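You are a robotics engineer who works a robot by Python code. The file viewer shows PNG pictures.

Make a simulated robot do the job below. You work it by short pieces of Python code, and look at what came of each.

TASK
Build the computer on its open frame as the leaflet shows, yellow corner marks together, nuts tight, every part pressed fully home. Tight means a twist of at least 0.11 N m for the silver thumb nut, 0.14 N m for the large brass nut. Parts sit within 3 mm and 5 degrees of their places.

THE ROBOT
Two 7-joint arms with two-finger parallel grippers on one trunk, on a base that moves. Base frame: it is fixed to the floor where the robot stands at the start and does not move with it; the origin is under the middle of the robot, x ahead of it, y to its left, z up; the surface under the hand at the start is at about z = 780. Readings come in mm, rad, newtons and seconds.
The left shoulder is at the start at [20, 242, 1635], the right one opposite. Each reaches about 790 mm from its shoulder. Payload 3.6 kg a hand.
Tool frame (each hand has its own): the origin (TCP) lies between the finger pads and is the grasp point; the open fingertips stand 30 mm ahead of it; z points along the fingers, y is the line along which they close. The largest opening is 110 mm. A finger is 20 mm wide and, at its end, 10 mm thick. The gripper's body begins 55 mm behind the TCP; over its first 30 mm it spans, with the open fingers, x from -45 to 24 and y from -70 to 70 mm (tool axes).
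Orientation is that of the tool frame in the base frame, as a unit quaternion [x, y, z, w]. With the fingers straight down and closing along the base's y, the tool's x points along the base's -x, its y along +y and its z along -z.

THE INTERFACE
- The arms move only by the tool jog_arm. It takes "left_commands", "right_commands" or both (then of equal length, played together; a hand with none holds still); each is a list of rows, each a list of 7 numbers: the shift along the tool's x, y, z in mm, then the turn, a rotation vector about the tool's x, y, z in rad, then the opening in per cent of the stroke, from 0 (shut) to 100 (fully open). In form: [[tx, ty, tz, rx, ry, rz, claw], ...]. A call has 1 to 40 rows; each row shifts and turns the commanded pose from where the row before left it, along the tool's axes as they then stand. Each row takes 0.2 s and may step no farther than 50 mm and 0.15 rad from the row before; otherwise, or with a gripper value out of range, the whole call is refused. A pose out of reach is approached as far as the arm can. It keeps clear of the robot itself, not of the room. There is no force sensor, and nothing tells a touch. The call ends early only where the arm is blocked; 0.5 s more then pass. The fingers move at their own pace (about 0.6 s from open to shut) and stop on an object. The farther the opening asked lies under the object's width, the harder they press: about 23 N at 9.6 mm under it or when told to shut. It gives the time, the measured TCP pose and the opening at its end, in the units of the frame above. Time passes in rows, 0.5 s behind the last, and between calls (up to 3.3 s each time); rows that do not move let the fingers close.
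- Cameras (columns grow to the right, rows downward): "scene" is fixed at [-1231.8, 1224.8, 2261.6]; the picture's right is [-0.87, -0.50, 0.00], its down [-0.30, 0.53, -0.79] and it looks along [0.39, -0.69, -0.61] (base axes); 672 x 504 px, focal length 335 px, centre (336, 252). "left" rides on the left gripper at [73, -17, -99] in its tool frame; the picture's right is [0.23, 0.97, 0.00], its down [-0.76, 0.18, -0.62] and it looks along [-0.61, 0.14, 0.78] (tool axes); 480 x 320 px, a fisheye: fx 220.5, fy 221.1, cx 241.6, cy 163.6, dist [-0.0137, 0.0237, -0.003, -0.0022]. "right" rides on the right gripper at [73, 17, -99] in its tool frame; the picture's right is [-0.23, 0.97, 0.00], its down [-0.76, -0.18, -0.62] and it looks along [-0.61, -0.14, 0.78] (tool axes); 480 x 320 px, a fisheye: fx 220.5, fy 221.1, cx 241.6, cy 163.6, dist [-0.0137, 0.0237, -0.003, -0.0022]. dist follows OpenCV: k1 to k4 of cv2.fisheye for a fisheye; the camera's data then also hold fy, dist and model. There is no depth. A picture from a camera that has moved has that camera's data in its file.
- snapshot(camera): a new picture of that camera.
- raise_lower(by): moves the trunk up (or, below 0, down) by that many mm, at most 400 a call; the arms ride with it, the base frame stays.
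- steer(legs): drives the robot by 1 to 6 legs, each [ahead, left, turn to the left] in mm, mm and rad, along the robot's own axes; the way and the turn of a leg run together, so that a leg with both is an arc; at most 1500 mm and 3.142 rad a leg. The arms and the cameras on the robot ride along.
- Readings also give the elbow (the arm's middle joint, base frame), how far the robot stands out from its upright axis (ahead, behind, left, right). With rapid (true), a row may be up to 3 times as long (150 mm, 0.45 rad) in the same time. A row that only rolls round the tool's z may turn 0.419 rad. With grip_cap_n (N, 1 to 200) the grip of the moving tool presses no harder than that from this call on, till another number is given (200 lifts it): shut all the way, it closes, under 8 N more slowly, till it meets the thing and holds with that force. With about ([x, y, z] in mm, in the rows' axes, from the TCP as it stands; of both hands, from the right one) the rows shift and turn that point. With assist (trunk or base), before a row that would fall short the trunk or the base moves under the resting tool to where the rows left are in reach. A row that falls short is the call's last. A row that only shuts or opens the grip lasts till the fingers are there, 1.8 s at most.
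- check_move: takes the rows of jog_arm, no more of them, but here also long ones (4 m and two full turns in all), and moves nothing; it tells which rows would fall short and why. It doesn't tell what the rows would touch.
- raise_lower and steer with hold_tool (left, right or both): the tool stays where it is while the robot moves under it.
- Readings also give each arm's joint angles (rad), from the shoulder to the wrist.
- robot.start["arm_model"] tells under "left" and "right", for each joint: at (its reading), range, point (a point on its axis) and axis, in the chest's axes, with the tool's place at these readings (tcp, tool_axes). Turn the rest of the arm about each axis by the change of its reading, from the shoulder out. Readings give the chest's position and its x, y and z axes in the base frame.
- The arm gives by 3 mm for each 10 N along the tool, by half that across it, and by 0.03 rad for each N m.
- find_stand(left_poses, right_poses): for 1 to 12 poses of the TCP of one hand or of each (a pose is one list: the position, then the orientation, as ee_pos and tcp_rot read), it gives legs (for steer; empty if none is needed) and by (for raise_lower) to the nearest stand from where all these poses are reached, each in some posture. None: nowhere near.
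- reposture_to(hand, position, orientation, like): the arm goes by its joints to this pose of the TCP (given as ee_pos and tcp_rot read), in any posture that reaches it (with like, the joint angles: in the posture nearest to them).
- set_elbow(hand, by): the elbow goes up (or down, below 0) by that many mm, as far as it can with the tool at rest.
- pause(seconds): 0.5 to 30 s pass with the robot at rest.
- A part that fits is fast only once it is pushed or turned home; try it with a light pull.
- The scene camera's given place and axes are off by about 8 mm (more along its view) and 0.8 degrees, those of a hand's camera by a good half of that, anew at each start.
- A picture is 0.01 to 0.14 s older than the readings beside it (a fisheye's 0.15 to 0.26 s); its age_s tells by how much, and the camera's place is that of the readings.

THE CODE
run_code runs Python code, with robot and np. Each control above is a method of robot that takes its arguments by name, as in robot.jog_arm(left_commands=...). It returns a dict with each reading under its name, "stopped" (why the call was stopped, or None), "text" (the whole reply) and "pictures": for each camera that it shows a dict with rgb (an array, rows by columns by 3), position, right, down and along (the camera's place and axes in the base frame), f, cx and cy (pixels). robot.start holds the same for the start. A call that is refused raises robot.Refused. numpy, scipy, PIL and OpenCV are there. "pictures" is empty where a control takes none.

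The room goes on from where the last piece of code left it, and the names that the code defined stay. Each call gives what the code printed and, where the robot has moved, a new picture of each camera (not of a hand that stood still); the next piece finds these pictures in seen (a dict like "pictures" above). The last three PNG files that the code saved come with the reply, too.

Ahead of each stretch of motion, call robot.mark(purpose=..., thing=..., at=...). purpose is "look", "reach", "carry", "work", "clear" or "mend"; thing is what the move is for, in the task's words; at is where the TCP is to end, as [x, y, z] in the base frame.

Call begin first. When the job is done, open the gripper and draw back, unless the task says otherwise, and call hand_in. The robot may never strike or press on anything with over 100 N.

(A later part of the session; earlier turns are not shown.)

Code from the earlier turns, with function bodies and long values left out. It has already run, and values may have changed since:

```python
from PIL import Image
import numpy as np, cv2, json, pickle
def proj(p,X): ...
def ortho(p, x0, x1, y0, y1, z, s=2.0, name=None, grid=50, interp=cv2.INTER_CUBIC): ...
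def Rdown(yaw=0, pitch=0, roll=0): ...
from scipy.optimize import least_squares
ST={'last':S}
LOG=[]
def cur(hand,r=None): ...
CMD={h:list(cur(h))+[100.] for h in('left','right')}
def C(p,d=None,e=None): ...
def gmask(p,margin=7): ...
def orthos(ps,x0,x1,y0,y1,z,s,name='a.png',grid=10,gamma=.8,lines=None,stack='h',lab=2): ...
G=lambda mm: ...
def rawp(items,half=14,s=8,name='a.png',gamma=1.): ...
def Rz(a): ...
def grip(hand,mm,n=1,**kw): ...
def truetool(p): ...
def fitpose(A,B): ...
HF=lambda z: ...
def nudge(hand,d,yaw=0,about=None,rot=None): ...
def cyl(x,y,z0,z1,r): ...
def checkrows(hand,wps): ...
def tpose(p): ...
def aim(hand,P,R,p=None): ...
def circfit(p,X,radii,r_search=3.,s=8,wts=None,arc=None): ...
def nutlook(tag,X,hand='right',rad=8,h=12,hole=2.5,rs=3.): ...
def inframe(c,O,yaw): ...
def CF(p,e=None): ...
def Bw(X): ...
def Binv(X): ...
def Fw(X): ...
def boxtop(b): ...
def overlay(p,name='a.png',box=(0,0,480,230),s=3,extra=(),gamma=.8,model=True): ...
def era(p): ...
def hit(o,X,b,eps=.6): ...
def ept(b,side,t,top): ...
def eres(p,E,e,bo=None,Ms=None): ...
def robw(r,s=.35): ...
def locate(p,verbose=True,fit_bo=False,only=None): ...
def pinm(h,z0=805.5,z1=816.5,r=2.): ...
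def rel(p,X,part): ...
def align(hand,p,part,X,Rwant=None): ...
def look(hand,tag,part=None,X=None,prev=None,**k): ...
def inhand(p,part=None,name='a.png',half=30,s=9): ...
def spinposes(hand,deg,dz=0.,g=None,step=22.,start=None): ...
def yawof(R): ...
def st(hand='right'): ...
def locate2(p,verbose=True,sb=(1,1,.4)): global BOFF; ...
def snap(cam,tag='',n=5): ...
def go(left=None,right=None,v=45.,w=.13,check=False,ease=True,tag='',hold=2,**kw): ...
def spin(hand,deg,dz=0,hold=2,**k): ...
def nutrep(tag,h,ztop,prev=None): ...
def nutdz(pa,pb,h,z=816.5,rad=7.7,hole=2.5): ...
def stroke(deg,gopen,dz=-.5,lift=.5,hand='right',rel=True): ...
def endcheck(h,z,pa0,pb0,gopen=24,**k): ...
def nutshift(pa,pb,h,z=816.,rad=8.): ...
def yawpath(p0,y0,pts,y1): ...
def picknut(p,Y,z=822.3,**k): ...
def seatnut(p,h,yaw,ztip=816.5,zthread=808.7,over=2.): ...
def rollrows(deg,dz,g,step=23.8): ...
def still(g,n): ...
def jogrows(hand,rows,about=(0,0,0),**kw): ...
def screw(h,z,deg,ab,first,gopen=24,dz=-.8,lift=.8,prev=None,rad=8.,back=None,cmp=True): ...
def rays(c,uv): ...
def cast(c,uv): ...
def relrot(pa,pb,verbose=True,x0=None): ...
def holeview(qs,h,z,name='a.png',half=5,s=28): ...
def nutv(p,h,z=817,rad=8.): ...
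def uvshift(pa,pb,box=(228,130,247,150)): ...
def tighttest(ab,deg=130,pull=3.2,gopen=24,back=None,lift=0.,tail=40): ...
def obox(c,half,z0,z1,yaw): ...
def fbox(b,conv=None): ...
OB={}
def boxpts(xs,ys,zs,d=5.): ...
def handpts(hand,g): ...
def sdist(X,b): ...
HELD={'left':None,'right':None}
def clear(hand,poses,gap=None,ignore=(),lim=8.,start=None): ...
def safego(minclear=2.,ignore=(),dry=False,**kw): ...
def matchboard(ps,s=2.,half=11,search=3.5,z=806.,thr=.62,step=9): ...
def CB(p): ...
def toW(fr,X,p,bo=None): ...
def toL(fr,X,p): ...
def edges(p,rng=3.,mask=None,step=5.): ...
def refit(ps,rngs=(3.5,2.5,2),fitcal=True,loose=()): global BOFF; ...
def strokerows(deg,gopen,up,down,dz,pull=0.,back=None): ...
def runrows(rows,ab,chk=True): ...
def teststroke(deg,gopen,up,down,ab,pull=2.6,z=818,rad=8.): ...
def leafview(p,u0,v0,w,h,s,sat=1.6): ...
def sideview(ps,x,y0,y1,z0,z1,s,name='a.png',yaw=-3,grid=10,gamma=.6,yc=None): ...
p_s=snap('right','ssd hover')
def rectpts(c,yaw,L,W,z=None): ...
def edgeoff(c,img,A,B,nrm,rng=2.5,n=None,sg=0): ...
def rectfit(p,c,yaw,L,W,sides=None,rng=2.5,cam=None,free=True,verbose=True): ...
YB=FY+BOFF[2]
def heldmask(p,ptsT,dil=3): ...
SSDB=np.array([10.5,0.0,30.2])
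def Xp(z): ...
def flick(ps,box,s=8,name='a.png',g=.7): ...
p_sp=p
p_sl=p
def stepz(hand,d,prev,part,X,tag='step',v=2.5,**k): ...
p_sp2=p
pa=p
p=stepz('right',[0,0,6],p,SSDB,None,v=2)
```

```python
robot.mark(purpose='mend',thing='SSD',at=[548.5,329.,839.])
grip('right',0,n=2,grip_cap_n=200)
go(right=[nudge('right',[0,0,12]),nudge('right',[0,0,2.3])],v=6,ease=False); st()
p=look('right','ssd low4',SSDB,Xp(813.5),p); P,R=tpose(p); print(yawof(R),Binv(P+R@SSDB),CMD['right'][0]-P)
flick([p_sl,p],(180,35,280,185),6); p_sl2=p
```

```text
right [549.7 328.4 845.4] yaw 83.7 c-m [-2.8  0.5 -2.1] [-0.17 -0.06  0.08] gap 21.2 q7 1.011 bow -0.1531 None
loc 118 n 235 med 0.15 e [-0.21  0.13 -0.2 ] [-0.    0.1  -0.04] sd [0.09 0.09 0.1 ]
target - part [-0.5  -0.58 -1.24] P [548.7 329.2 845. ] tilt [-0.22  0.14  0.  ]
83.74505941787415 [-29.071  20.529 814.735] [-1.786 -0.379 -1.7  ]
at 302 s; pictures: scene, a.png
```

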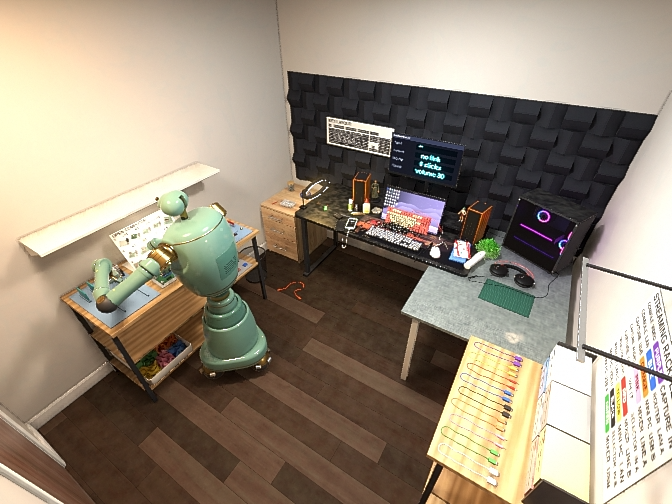

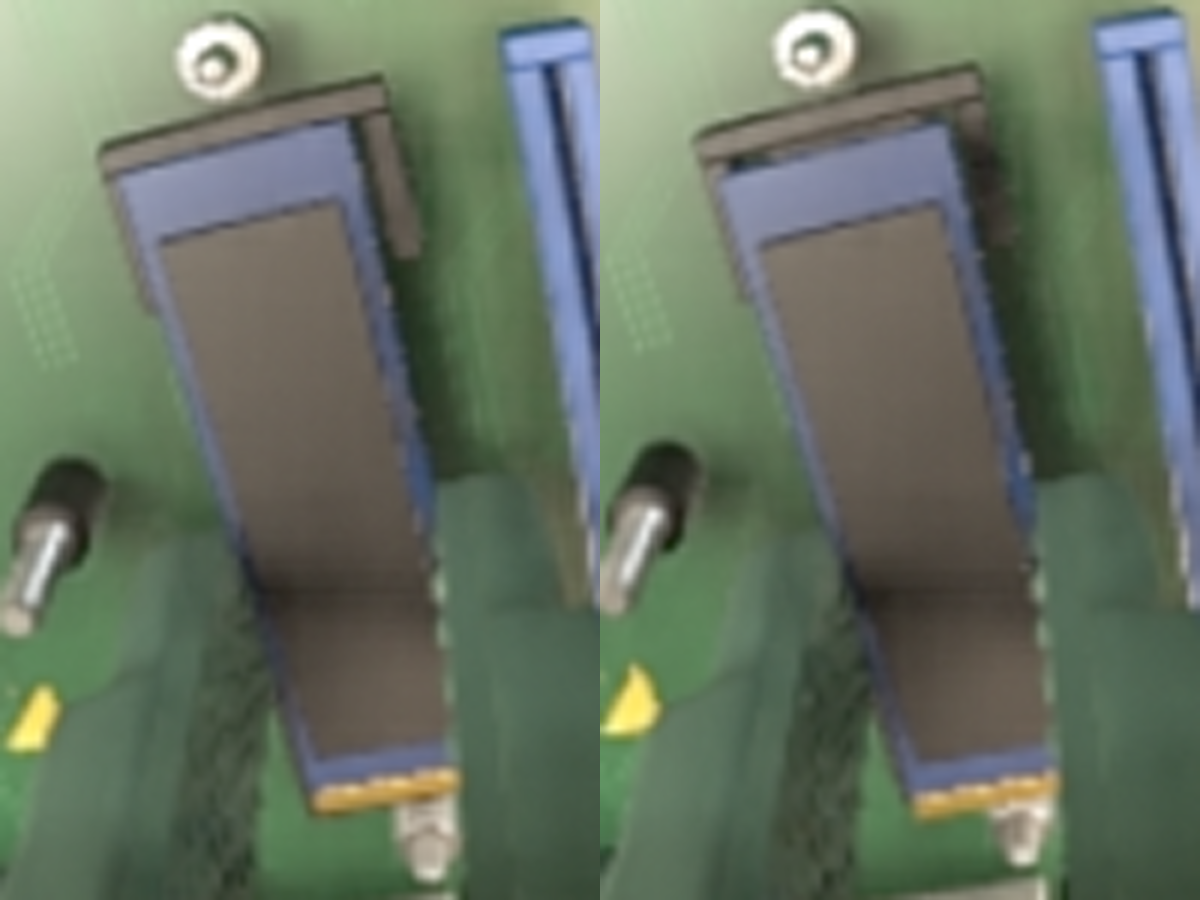

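```python
robot.mark(purpose='work',thing='SSD',at=[548.5,329.,838.])
p=stepz('right',[-.2,-.3,-4.3],p_sl2,SSDB,None); pa=p
z=Binv(tpose(p)[0]+tpose(p)[1]@SSDB)[2]
if z<811.6:
    p=stepz('right',[0,0,-2],p,SSDB,None)
    p=stepz('right',[0,0,-2],p,SSDB,None)
    p=stepz('right',[0,0,-8],p,SSDB,None,v=3)
flick([p_sp2,pa,p],(180,35,280,185),6); p_sp3=p
```

```text
119 part [-29.35  20.61 810.82] cmd-true [-1.7 -0.8 -2.1] read z 839.1 bow -0.1531 gap 21.2
120 part [-29.42  20.15 807.68] cmd-true [-1.6 -0.4 -0.9] read z 836.5 bow -0.1531 gap 21.2
121 part [-29.41  20.16 807.68] cmd-true [-1.7 -0.4 -2.9] read z 836.4 bow -0.1526 gap 21.2
122 part [-29.42  20.15 807.45] cmd-true [ -1.4  -0.2 -10.8] read z 836.0 bow -0.1515 gap 21.0
at 305 s; pictures: scene, right, a.png
```

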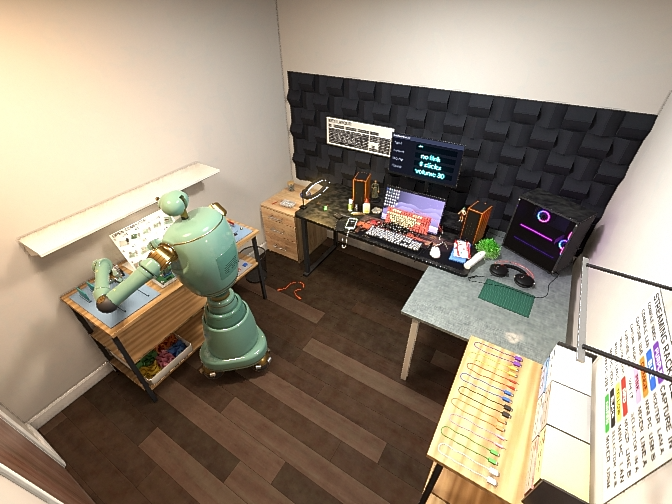

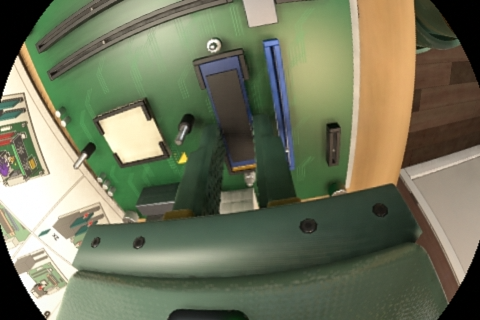

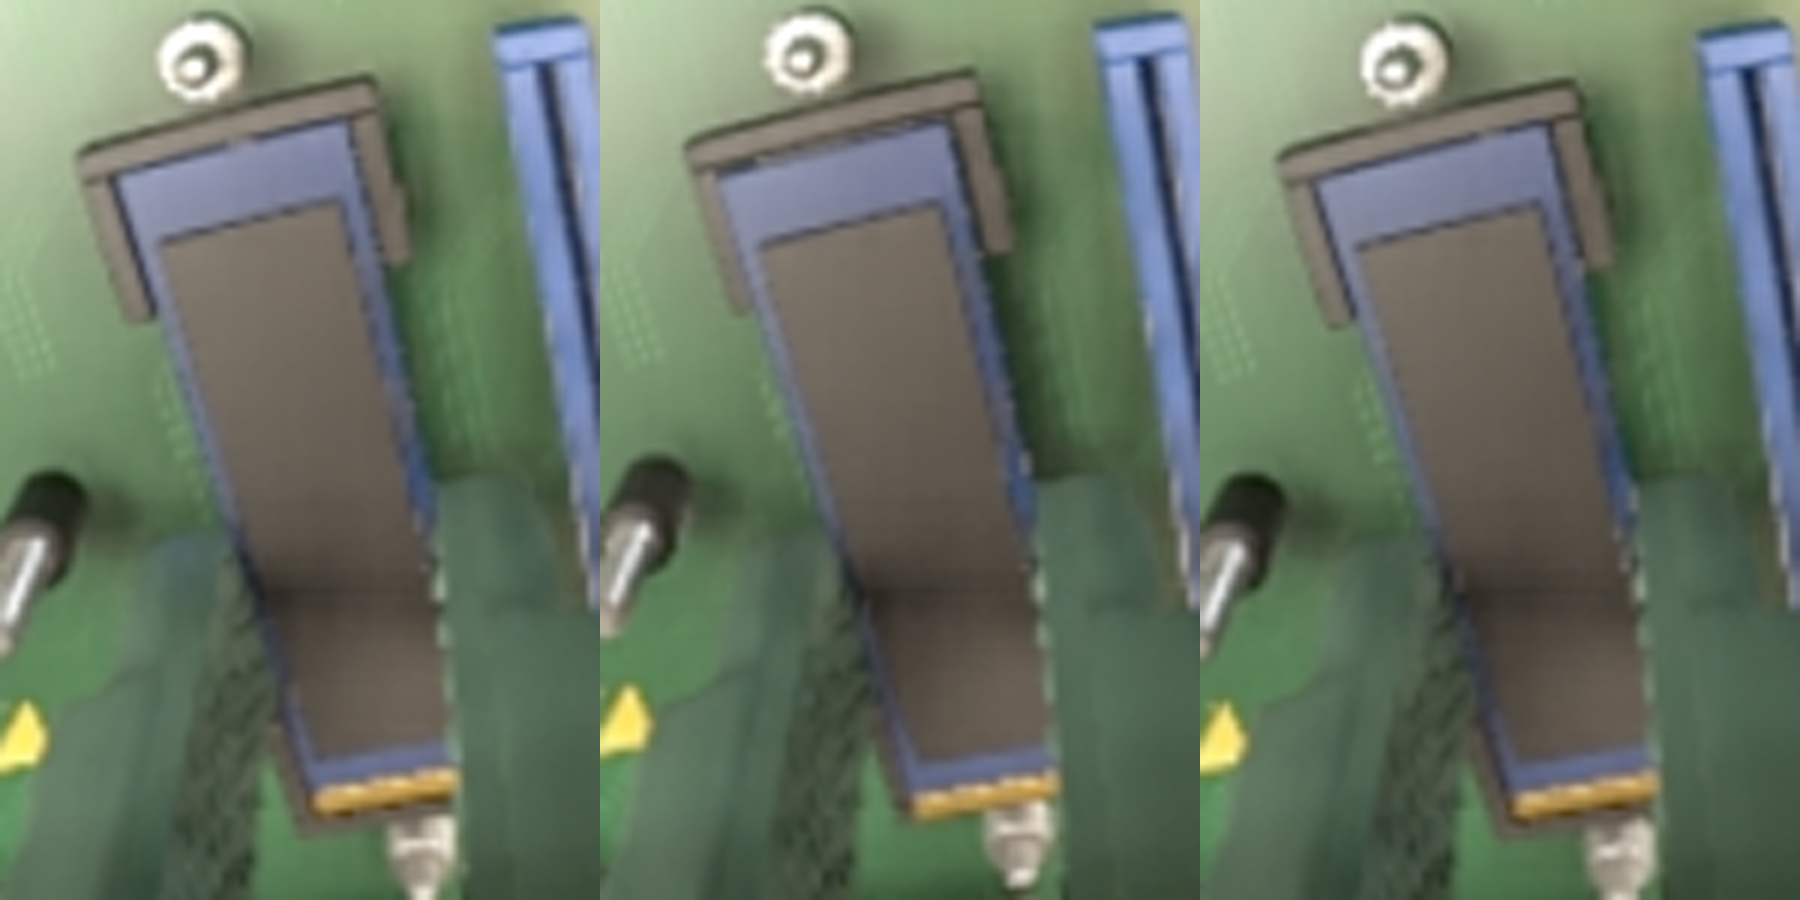

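```python
p=stepz('right',[0,0,8.3],p,SSDB,None,v=4); z0=Binv(tpose(p)[0]+tpose(p)[1]@SSDB)[2]
for k in range(3):
    p=stepz('right',[0,0,1.],p,SSDB,None); z=Binv(tpose(p)[0]+tpose(p)[1]@SSDB)[2]
    if z-z0>.5: break
flick([p_sp3,p],(180,35,280,185),6)
```

```text
123 part [-29.39  20.19 807.13] cmd-true [-1.5 -0.2 -2.2] read z 837.4 bow -0.1532 gap 21.0
124 part [-29.4   20.2  807.13] cmd-true [-1.5 -0.2 -1.2] read z 837.5 bow -0.1532 gap 21.0
125 part [-29.38  20.19 807.17] cmd-true [-1.6 -0.2 -0.2] read z 837.5 bow -0.1534 gap 21.0
126 part [-29.04  19.53 809.78] cmd-true [-1.9  0.3 -1.7] read z 840.1 bow -0.1531 gap 21.0
at 308 s; pictures: scene, a.png
```

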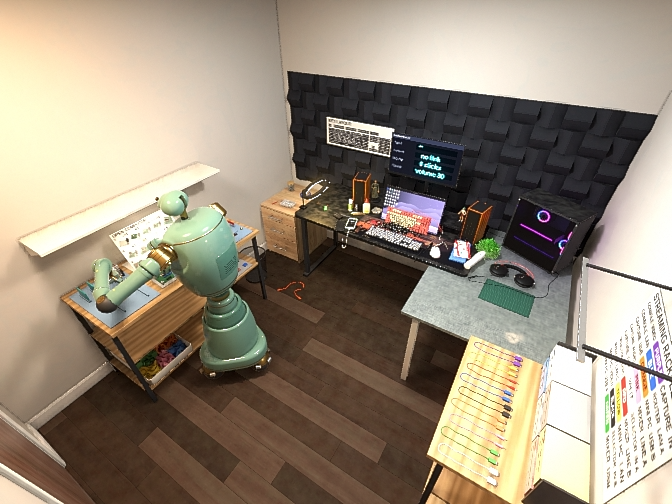

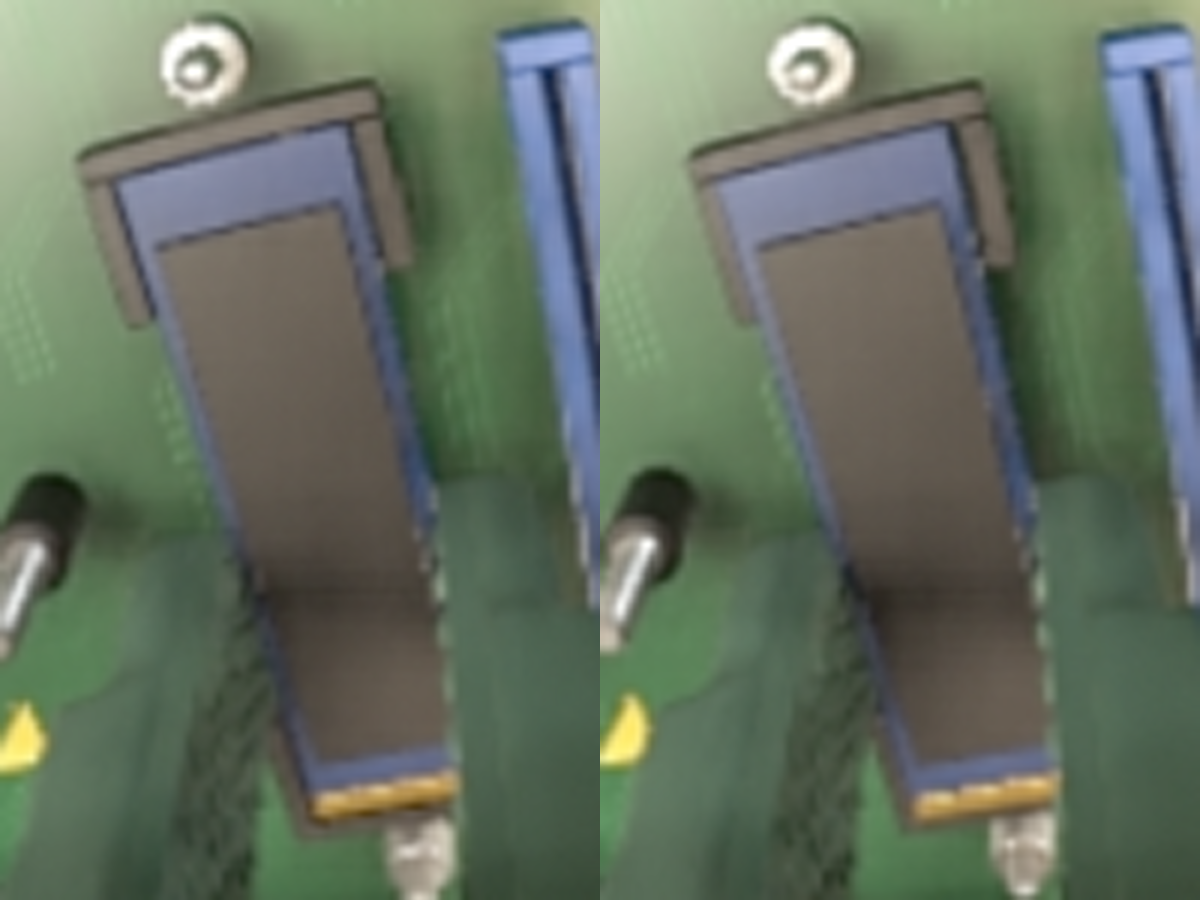

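```python
robot.mark(purpose='mend',thing='SSD',at=[548.5,329.,838.])
go(right=[nudge('right',[0,0,12.5]),nudge('right',[-.2,.3,3.6])],v=6,ease=False); st()
p=look('right','ssd low5',SSDB,Xp(813.5),p); P,R=tpose(p); print(yawof(R),Binv(P+R@SSDB),CMD['right'][0]-P)
b=Binv(P+R@SSDB); d=Rz(YB)@np.array([-29.4-b[0],20.18-b[1],0]); print(d)
if np.abs(d).max()<1.3:
    robot.mark(purpose='work',thing='SSD',at=[548.5,329.,838.])
    p=stepz('right',d*.7+[0,0,810.5-b[2]],p,SSDB,None); pa=p
    z=Binv(tpose(p)[0]+tpose(p)[1]@SSDB)[2]
    if z<811.4:
        p=stepz('right',[0,0,-8.5],p,SSDB,None,v=3)
flick([p_sp3,p],(180,35,280,185),6)
```

```text
right [548.9 328.1 843. ] yaw 83.9 c-m [-2.4  0.8 -1.1] [-0.17 -0.06 -0.17] gap 21.0 q7 1.007 bow -0.1532 None
loc 127 n 241 med 0.16 e [-0.24 -0.49  0.95] [-0.01  0.08 -0.18] sd [0.09 0.08 0.1 ]
target - part [ 0.26  0.69 -0.01] P [547.9 327.9 843.8] tilt [-0.27  0.16  0.  ]
83.74274029651039 [-29.679  19.184 813.512] [-1.419  0.914 -1.886]
[0.389 0.958 0.   ]
128 part [-30.08  20.01 811.71] cmd-true [-0.9  0.7 -3.1] read z 839.9 bow -0.1532 gap 21.0
at 310 s; pictures: scene, a.png
```

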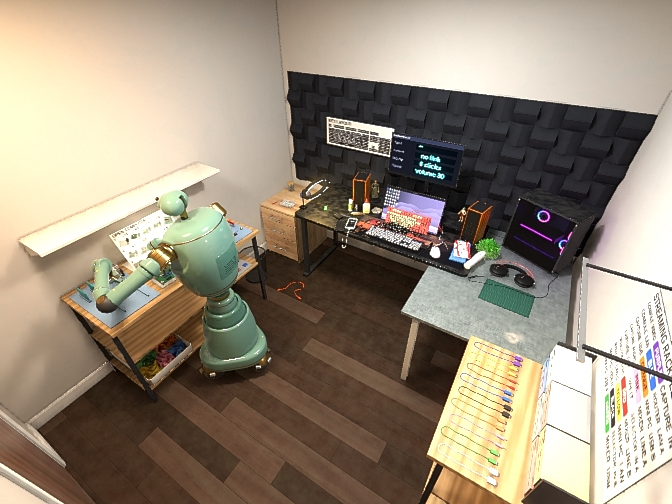

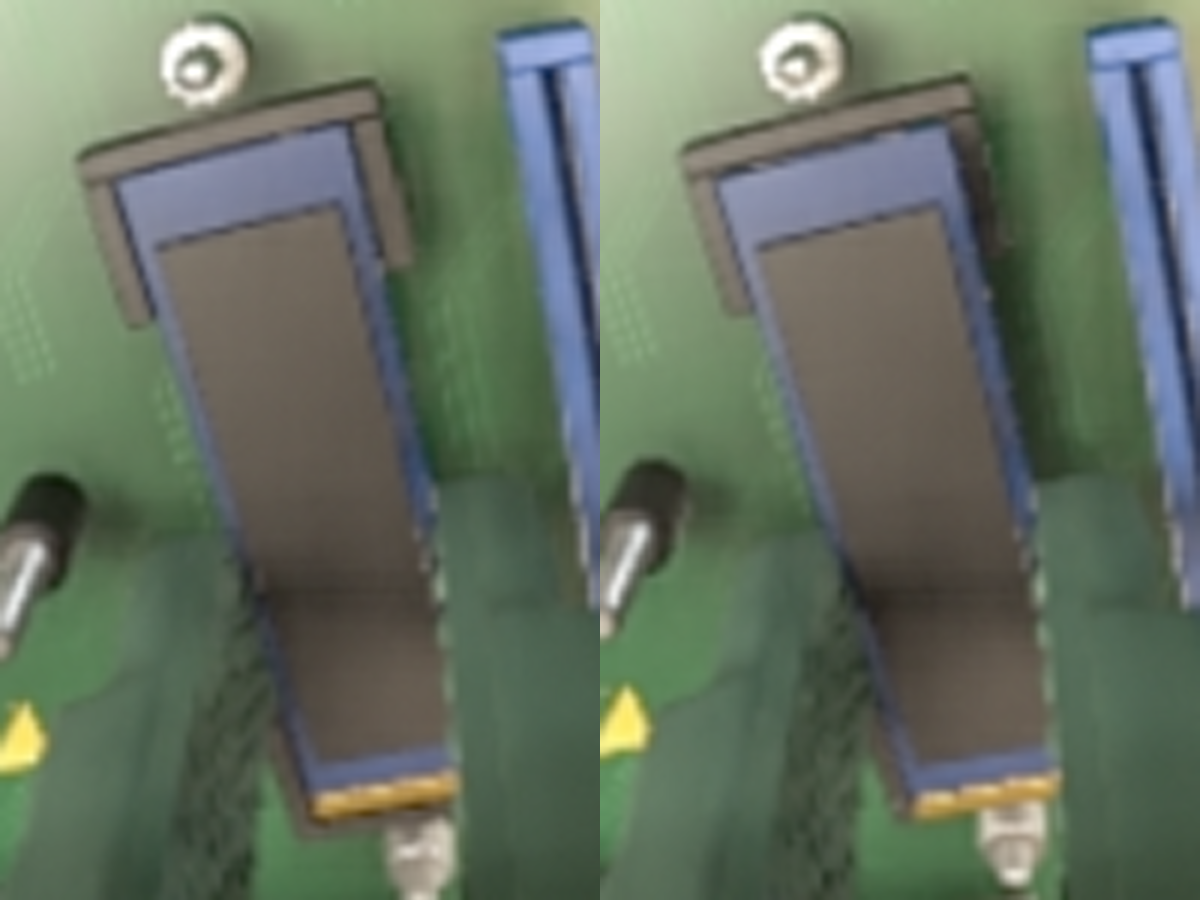

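```python
p=stepz('right',[.85,0,-.3],p,SSDB,None); pa=p
z=Binv(tpose(p)[0]+tpose(p)[1]@SSDB)[2]
if z<811.2:
    p=stepz('right',[0,0,-2.5],p,SSDB,None,v=3)
    p=stepz('right',[0,0,-5.5],p,SSDB,None,v=3)
flick([p_sp3,pa,p],(180,35,280,185),6)
```

```text
129 part [-29.11  20.01 810.26] cmd-true [-1.   0.8 -1.9] read z 839.4 bow -0.1532 gap 21.0
130 part [-28.89  20.42 808.25] cmd-true [-1.2  0.5 -2.4] read z 837.0 bow -0.1532 gap 21.0
131 part [-29.38  20.2  807.16] cmd-true [-0.7  0.7 -6.9] read z 836.8 bow -0.1518 gap 21.0
at 312 s; pictures: scene, right, a.png
```

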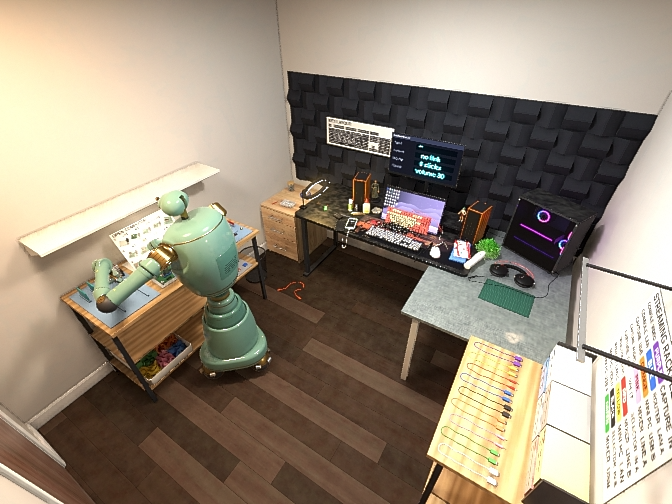

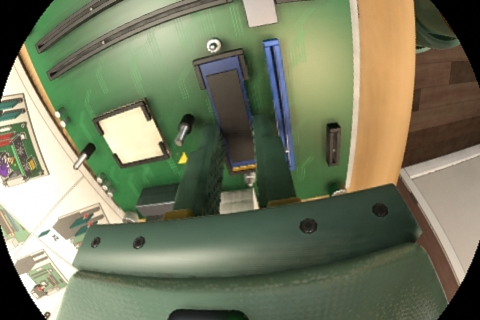

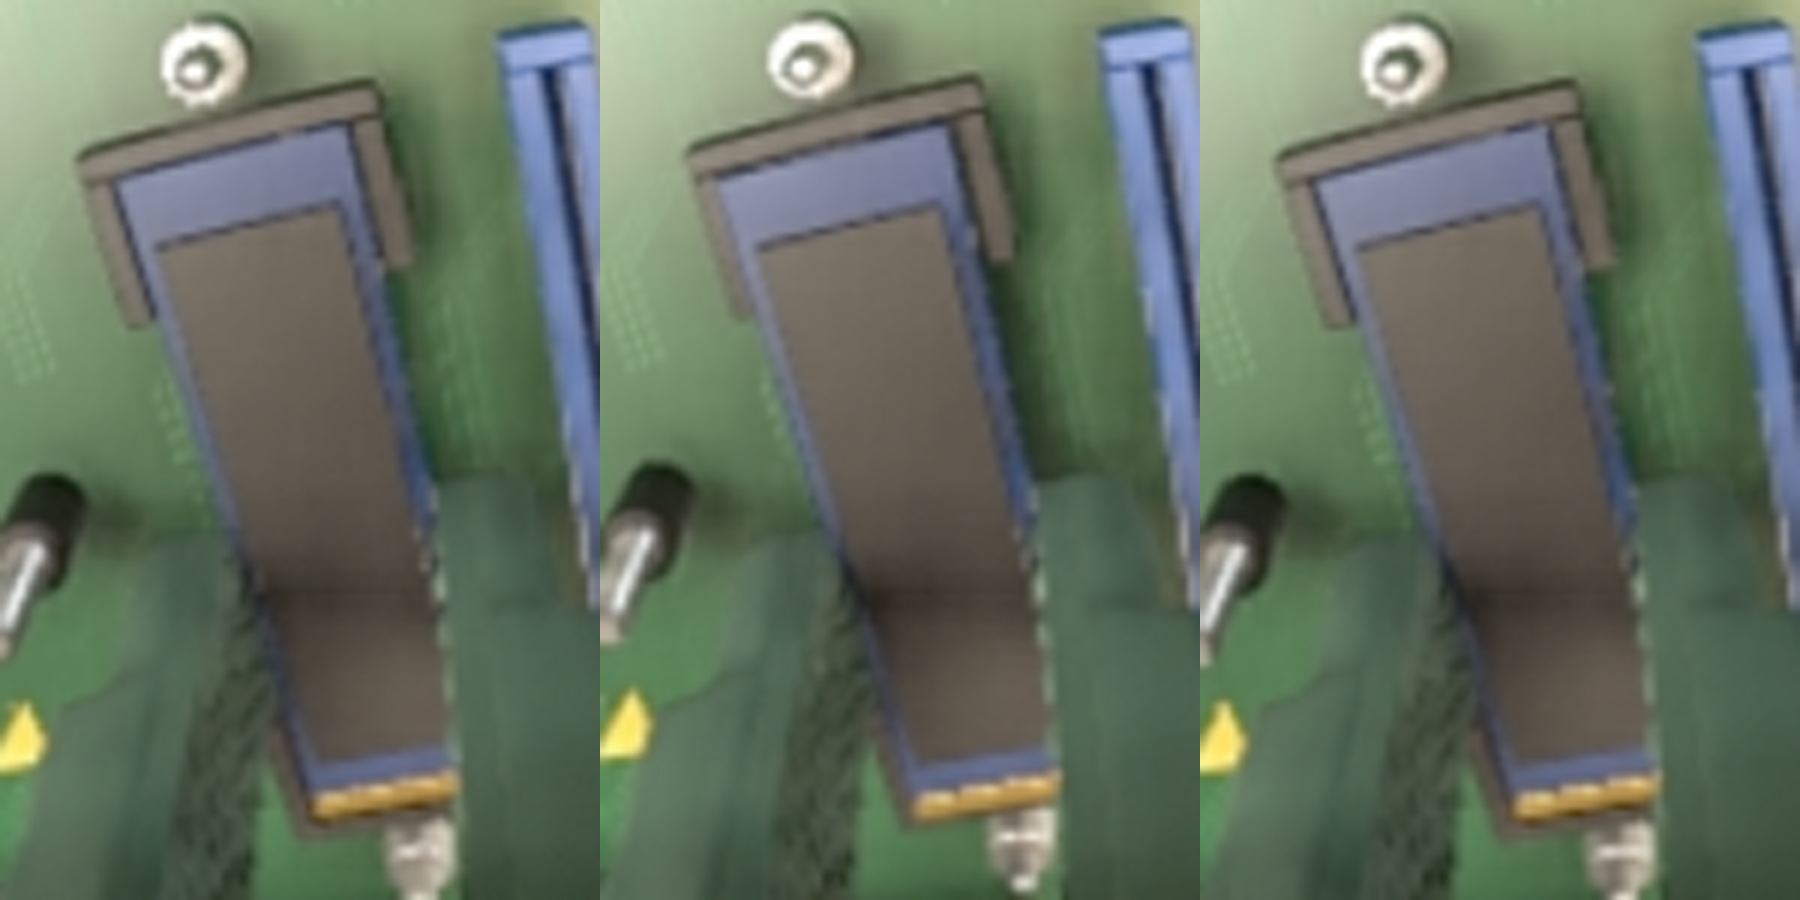

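```python
pts=Bw(np.array([[-92,-71,811],[-92,-45,811],[-66,-71,811],[-66,-45,811]]))
good=[]
for q in LOG:
    if q['cam']=='right' and 'e' in q and q['id']>=26:
        cq=C(q); uv=proj(cq,pts); d=np.linalg.norm(cq['position']-pts.mean(0)); m=gmask(q,1)
        ok=[(5<u_<475 and 2<v_<315 and not m[int(v_),int(u_)]) for u_,v_ in uv]
        if sum(ok)>=3: good.append((q['id'],int(d),sum(ok),Binv(cq['position']).round()))
for g_ in good: print(g_)
ids=[g_[0] for g_ in good if g_[1]<230][:12]
ims=[orthos([CB(LOG[i])],-102,-52,-82,-34,811,7,name=None,grid=5,gamma=.6) for i in ids]
while len(ims)%4: ims.append(ims[0]*0)
Image.fromarray(np.vstack([np.hstack(ims[i:i+4]) for i in range(0,len(ims),4)])).save('a.png')
```

```text
(26, 290, 3, array([   1., -159., 1071.]))
(27, 290, 3, array([   2., -160., 1071.]))
(33, 158, 4, array([-44., -51., 965.]))
(34, 142, 4, array([-46., -49., 950.]))
(35, 134, 4, array([-46., -50., 941.]))
(36, 131, 4, array([-45., -49., 938.]))
(38, 142, 4, array([-146.,  -38.,  935.]))
(39, 133, 4, array([-103.,  -24.,  937.]))
(40, 131, 4, array([-103.,  -23.,  935.]))
(41, 131, 4, array([-101.,  -24.,  936.]))
(42, 129, 4, array([-55., -42., 938.]))
(43, 130, 4, array([-55., -41., 938.]))
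(44, 150, 4, array([ -30., -123.,  937.]))
(47, 130, 4, array([-108.,  -25.,  934.]))
(48, 130, 4, array([-108.,  -25.,  934.]))
(49, 129, 4, array([-55., -42., 937.]))
(50, 151, 4, array([ -30., -123.,  939.]))
(53, 132, 4, array([-108.,  -25.,  936.]))
(54, 132, 4, array([-108.,  -26.,  936.]))
(55, 131, 4, array([-108.,  -26.,  935.]))
(56, 131, 4, array([-106.,  -25.,  935.]))
(57, 129, 4, array([-107.,  -25.,  934.]))
(58, 130, 4, array([-108.,  -26.,  934.]))
(80, 140, 4, array([-134.,  -34.,  938.]))
(81, 280, 4, array([ -43., -284.,  972.]))
(85, 277, 4, array([152., -46., 965.]))
(86, 234, 4, array([106., -26., 951.]))
(87, 228, 4, array([106., -27., 940.]))
(97, 303, 4, array([ 74., 169., 942.]))
at 312 s; pictures: a.png
```

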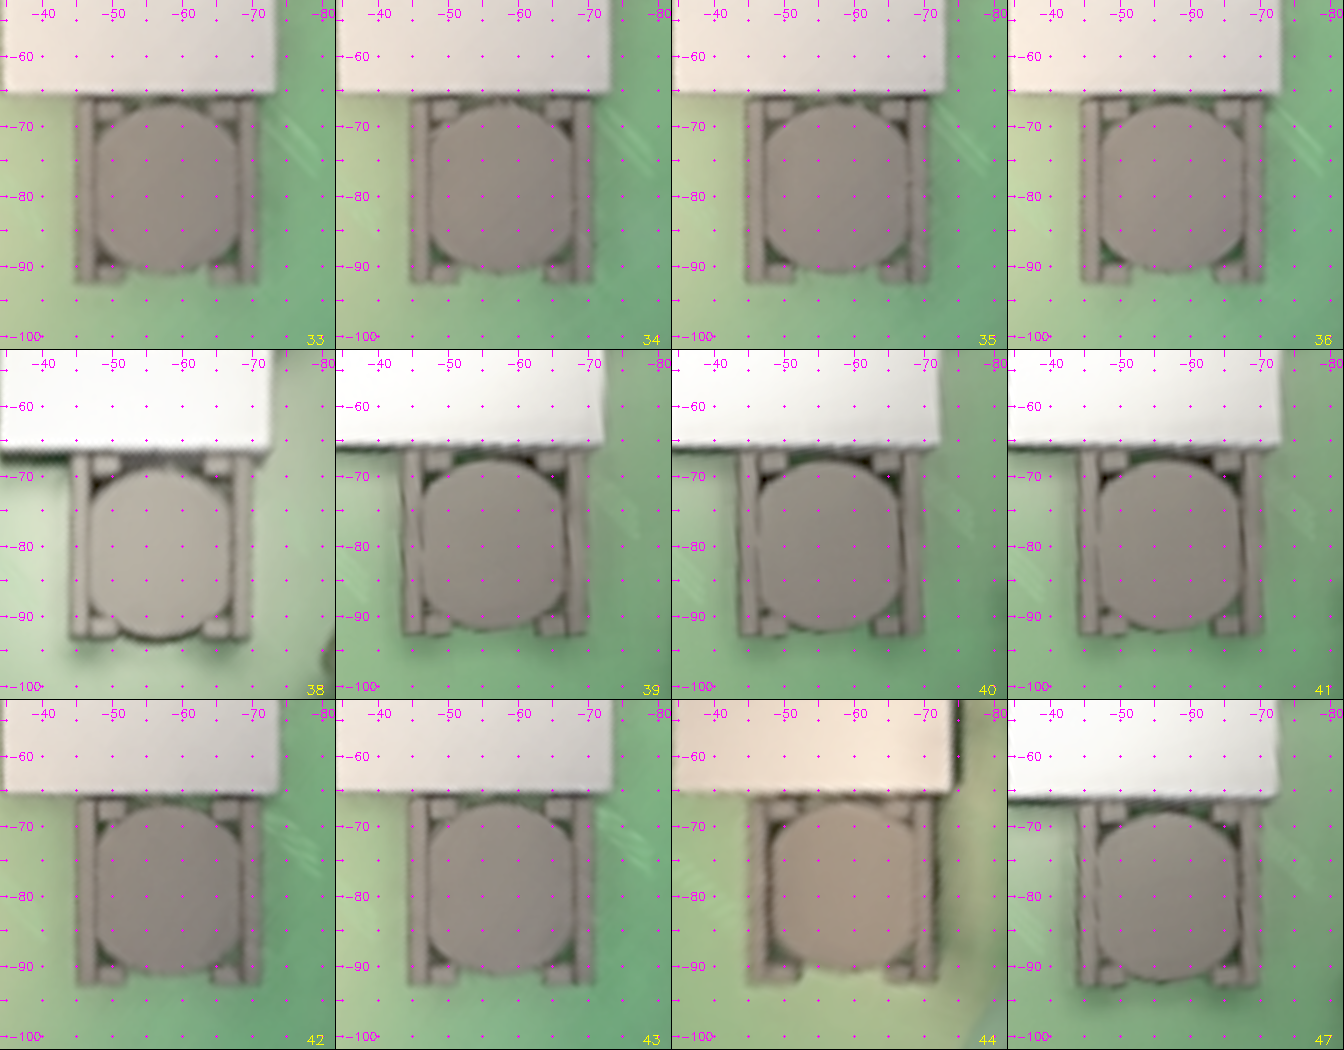

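```python
robot.mark(purpose='clear',thing='SSD',at=[548.,329.,885.])
go(right=[nudge('right',[0,0,3.5])],v=4,ease=False,hold=0); grip('right',27,n=2)
HELD['right']=None
P0_=CMD['right'][0]
go(right=[(P0_+[0,0,6],),(P0_+[0,0,42],)],v=20,ease=False); st()
p=look('right','ssd done',prev=p); p_sd=p
SID2={'+x':[(-7,7)],'-x':[(-9,9)],'+y':[(-20,20)],'-y':[(-20,20)]}
orthos([CB(p)],-52,-6,-38,78,810,9,name='a.png',grid=5,gamma=.6)
OB['ssd1']=fbox([-41,-18,-20,60,807,812],Bw)
```

```text
right [549.6 328.1 878. ] yaw 83.7 c-m [-1.9  1.4 -1.9] [-0.09  0.01  0.08] gap 26.9 q7 1.126 bow -0.153 None
loc 132 n 248 med 0.16 e [-0.04  0.66  0.31] [-0.04  0.02 -0.03] sd [0.15 0.14 0.13]
at 315 s; pictures: scene, right, a.png
```

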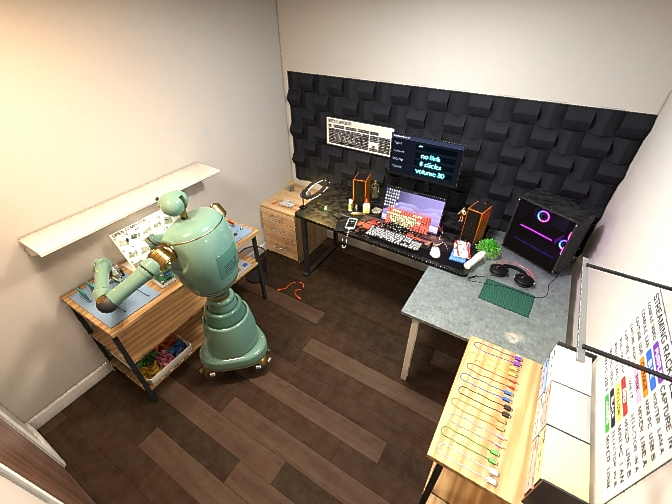

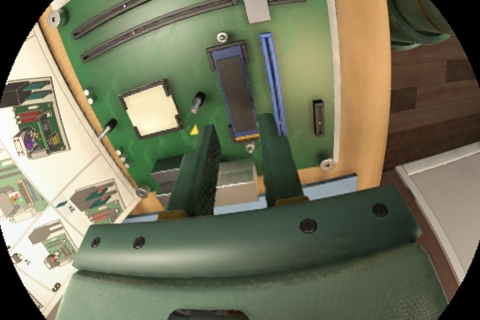

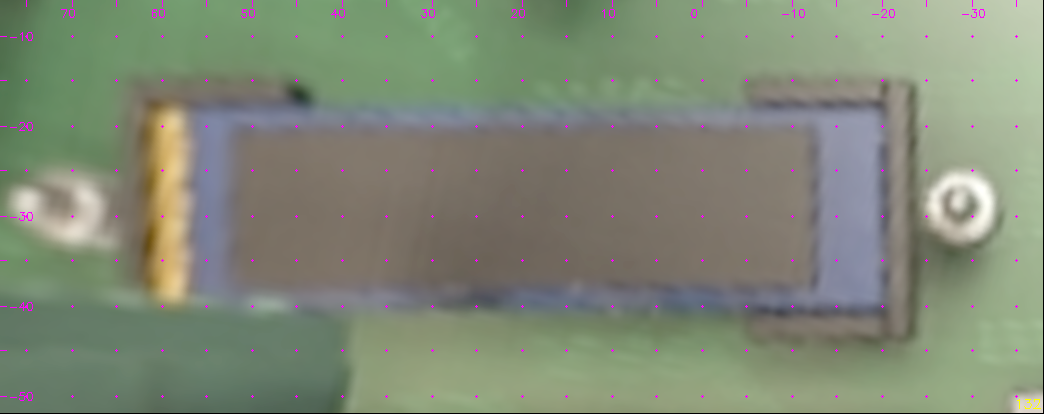

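```python
Yc=circfit(p_s,(727,-309.5,791),[10],2.5); print(Yc)
P0_=CMD['right'][0]
w=yawpath(P0_,83.6,[(555,300,930),(620,110,945),(715,-280,930),(*Yc[:2],885)],-6.)
w=[(a,b,G(32)) for a,b in w]+[((*Yc[:2],848),)]
robot.mark(purpose='reach',thing='coin cell',at=[float(Yc[0]),float(Yc[1]),819.5])
safego(right=w); st()
p_c=snap('right','cell hover'); Y=circfit(p_c,Yc,[10],3); P,R=tpose(p_c); print(Y,(Y-P)@R)
rawp([[(p_c,Y,cyl(*Y[:2],787.8,791,10)),(p_c,Y,[])]],half=26,s=14)
```

```text
[ 726.4 -309.1  791. ]
right clearance <8: none of 20 rows
every row is in reach
right [ 729.3 -311.1  848.3] yaw -6.1 c-m [-2.9  2.  -0.3] [0.12 0.11 0.07] gap 31.9 q7 0.463 bow -0.1525 None
[ 727.5 -307.7  791. ] [ 2.92   3.427 57.674]
at 320 s; pictures: scene, right, a.png
```

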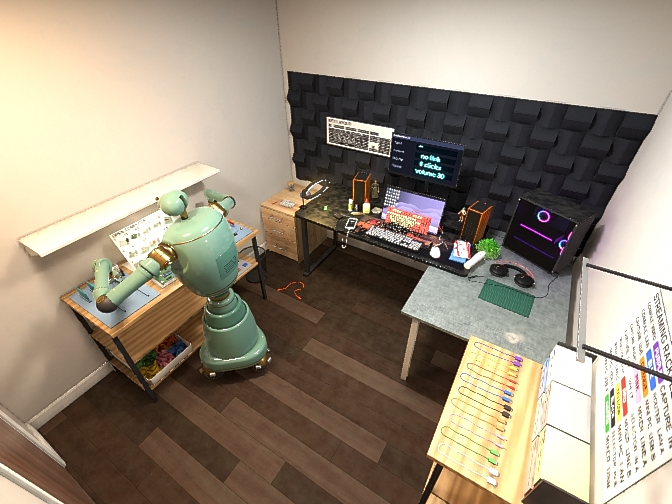

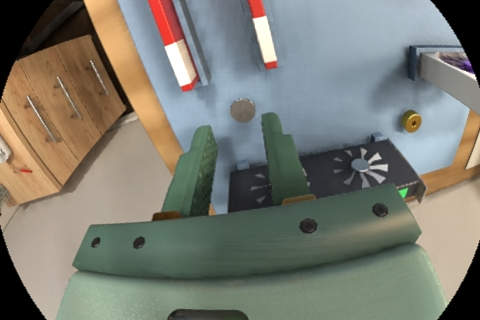

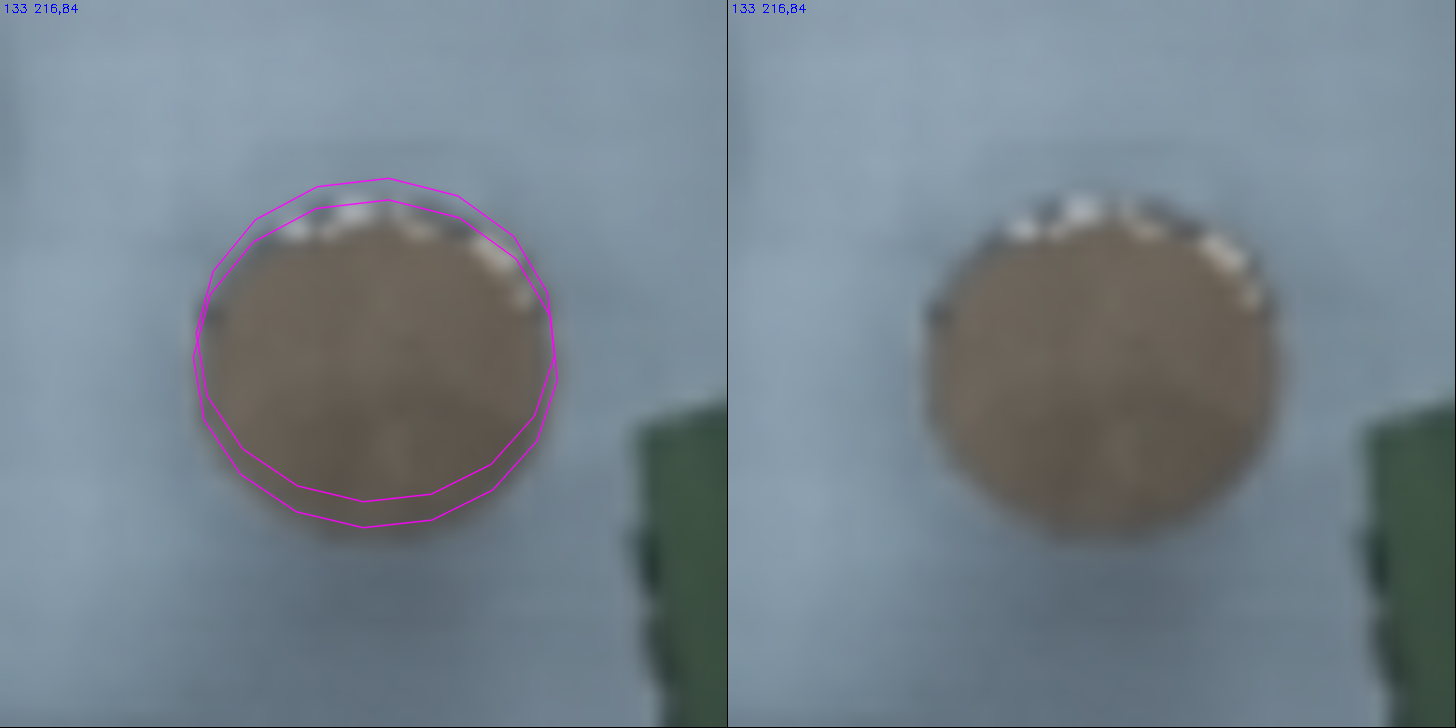

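```python
def blob(p,X,H=16,s=8,fn=lambda I:I[...,0]-I[...,2],cam=None):
    I=ortho(cam or C(p),X[0]-H,X[0]+H,X[1]-H,X[1]+H,X[2],s,None,0).astype(float); f=fn(I); n=f.shape[0]
    yy,xx=np.mgrid[:n,:n]; r=np.hypot(yy-n/2,xx-n/2)/s
    fi,fo=np.median(f[r<6]),np.median(f[(r>12)&(r<14)]); m=(((f-fo)/(fi-fo))>.5)&(r<13)
    nl,lab=cv2.connectedComponents(m.astype(np.uint8)); m=lab==lab[n//2,n//2]
    cnt=max(cv2.findContours(m.astype(np.uint8),cv2.RETR_EXTERNAL,cv2.CHAIN_APPROX_NONE)[0],key=len)[:,0].astype(float)
    s_=least_squares(lambda x:np.hypot(cnt[:,0]-x[0],cnt[:,1]-x[1])-x[2],[n/2,n/2,10*s],loss='soft_l1',f_scale=1.5).x
    return np.array([X[0]+H-(s_[1]+.5)/s,X[1]+H-(s_[0]+.5)/s,X[2]]),(s_[2]+.5)/s
Y,r=blob(p_c,[728.6,-307.8,791]); print(Y,r)
a=aim('right',(*Y[:2],823.5),Rdown(-6),p_c)
go(right=[(a[0]+[0,0,8],a[1],G(30)),(a[0],)],v=14); st()
p=snap('right','cell low'); Y2,r=blob(p,Y); P,R=tpose(p); print(Y2,r,P,(Y2-P)@R)
rawp([[(p,Y2,cyl(*Y2[:2],787.8,791,10)),(p,Y2,[])]],half=36,s=10); p_cl=p
```

```text
[ 728.174 -307.799  791.   ] 9.943566671080841
right [ 726.7 -306.2  824.5] yaw -6.1 c-m [-2.   0.6 -1.7] [0.22 0.23 0.06] gap 30.0 q7 0.433 bow -0.1524 None
[ 726.896 -308.768  791.   ] 10.008668220235236 [ 726.985 -306.9    824.892] [-0.015 -1.85  33.893]
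at 321 s; pictures: scene, right, a.png
```

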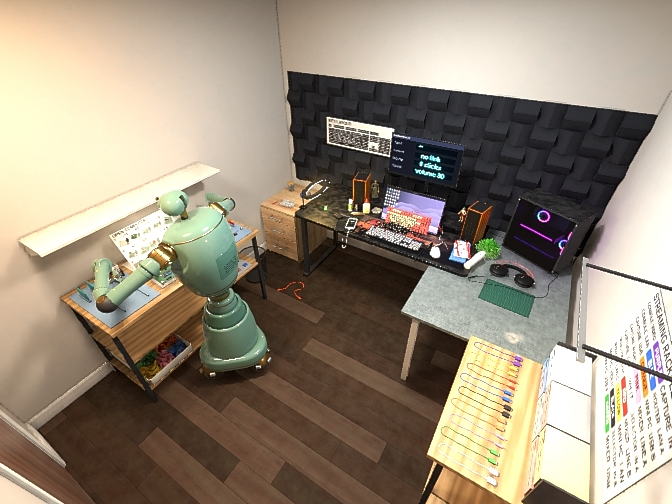

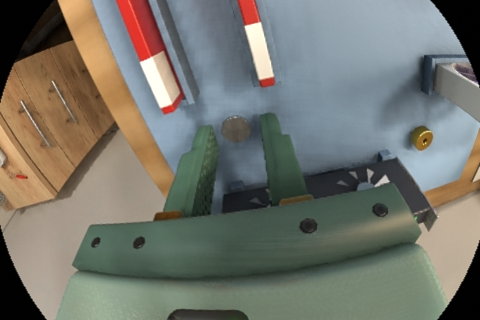

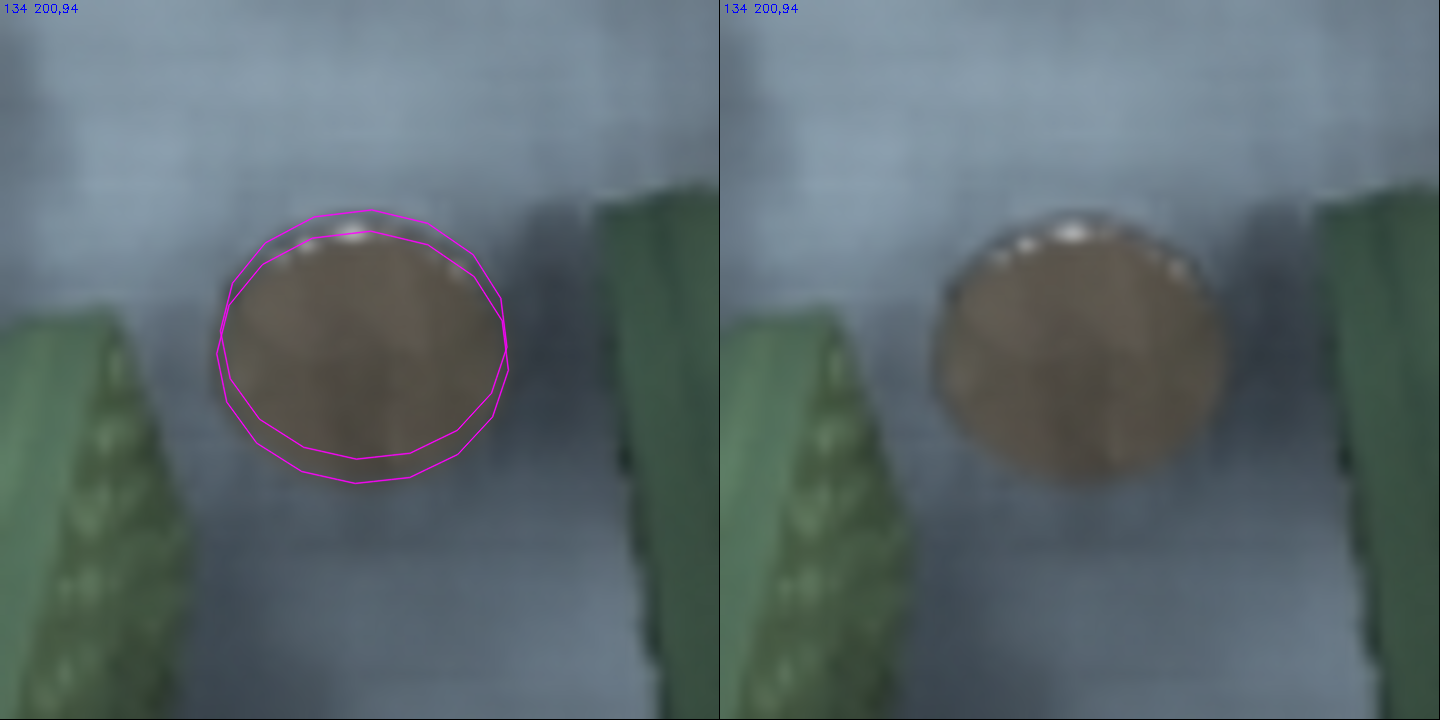

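```python
go(right=[nudge('right',R[:,1]*-1.5+[0,0,-5.3])],v=4,ease=False); st()
p=snap('right','cell low2'); Y2,r=blob(p,Y2); P,R=tpose(p); print(Y2,r,P,(Y2-P)@R); p_cl2=p
```

```text
right [ 727.4 -308.3  819.2] yaw -6.1 c-m [-2.9  1.2 -1.7] [0.22 0.23 0.06] gap 30.0 q7 0.41 bow -0.1525 None
[ 728.392 -308.201  791.   ] 10.027979950813705 [ 728.108 -308.456  818.975] [-0.2    0.335 27.974]
at 322 s; pictures: scene, right
```

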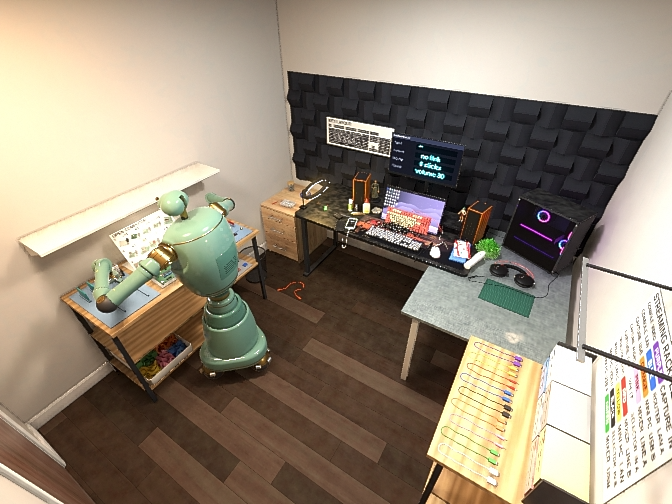

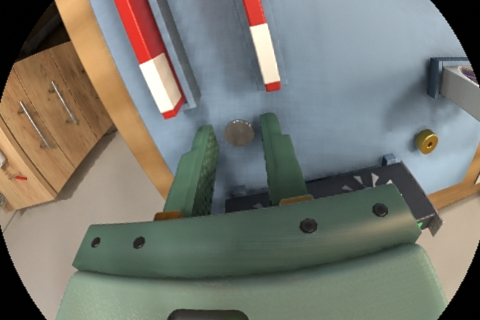

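```python
grip('right',0,n=3,grip_cap_n=12); st()
p=snap('right','cell grip'); P,R=tpose(p)
def cellfit(p,T0,r=10.):
    """fit the top face of the held cell from its free arcs"""
    P,R=tpose(p); c=C(p); X=P+R@T0; img=p['rgb'].astype(float); img=np.stack([img[...,0]-img[...,2]]*3,-1)
    for it in range(2):
        A=[];b=[]
        for t in np.radians(np.r_[np.arange(-50,51,6),np.arange(135,226,6)]):
            n=R@[np.cos(t),np.sin(t),0]; tv=R@[-np.sin(t),np.cos(t),0]
            o=edgeoff(c,img,X+n*r-tv*.1,X+n*r+tv*.1,n,1.8,n=1,sg=-1)[0]; A.append([np.cos(t),np.sin(t),1]); b.append(o[1])
        x=least_squares(lambda x:np.array(A)@x-b,np.zeros(3),loss='soft_l1',f_scale=.2).x; X=X+R@[x[0],x[1],0]
    print('cell in tool',((X-P)@R).round(2),'r',round(r+x[2],2)); return (X-P)@R
CT=cellfit(p,np.array([-.2,0,28.2])); p_cg=p
robot.mark(purpose='carry',thing='coin cell',at=[488.8,246.3,841.])
go(right=[nudge('right',[0,0,45])],v=25); st()
p=snap('right','cell lift'); CT2=cellfit(p,CT)
flick([p_cg,p],(200,100,280,170),9)
```

```text
right [ 727.  -307.9  818.6] yaw -6.1 c-m [-2.5  0.8 -1.1] [0.22 0.12 0.06] gap 19.1 q7 0.414 bow -0.1524 None
cell in tool [-0.64 -0.03 28.2 ] r 9.96
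right [ 726.  -309.6  863. ] yaw -6.1 c-m [-1.5  2.5 -0.5] [0.22 0.12 0.06] gap 19.1 q7 0.508 bow -0.1524 None
cell in tool [-0.53  0.03 28.2 ] r 9.88
at 325 s; pictures: scene, right, a.png
```

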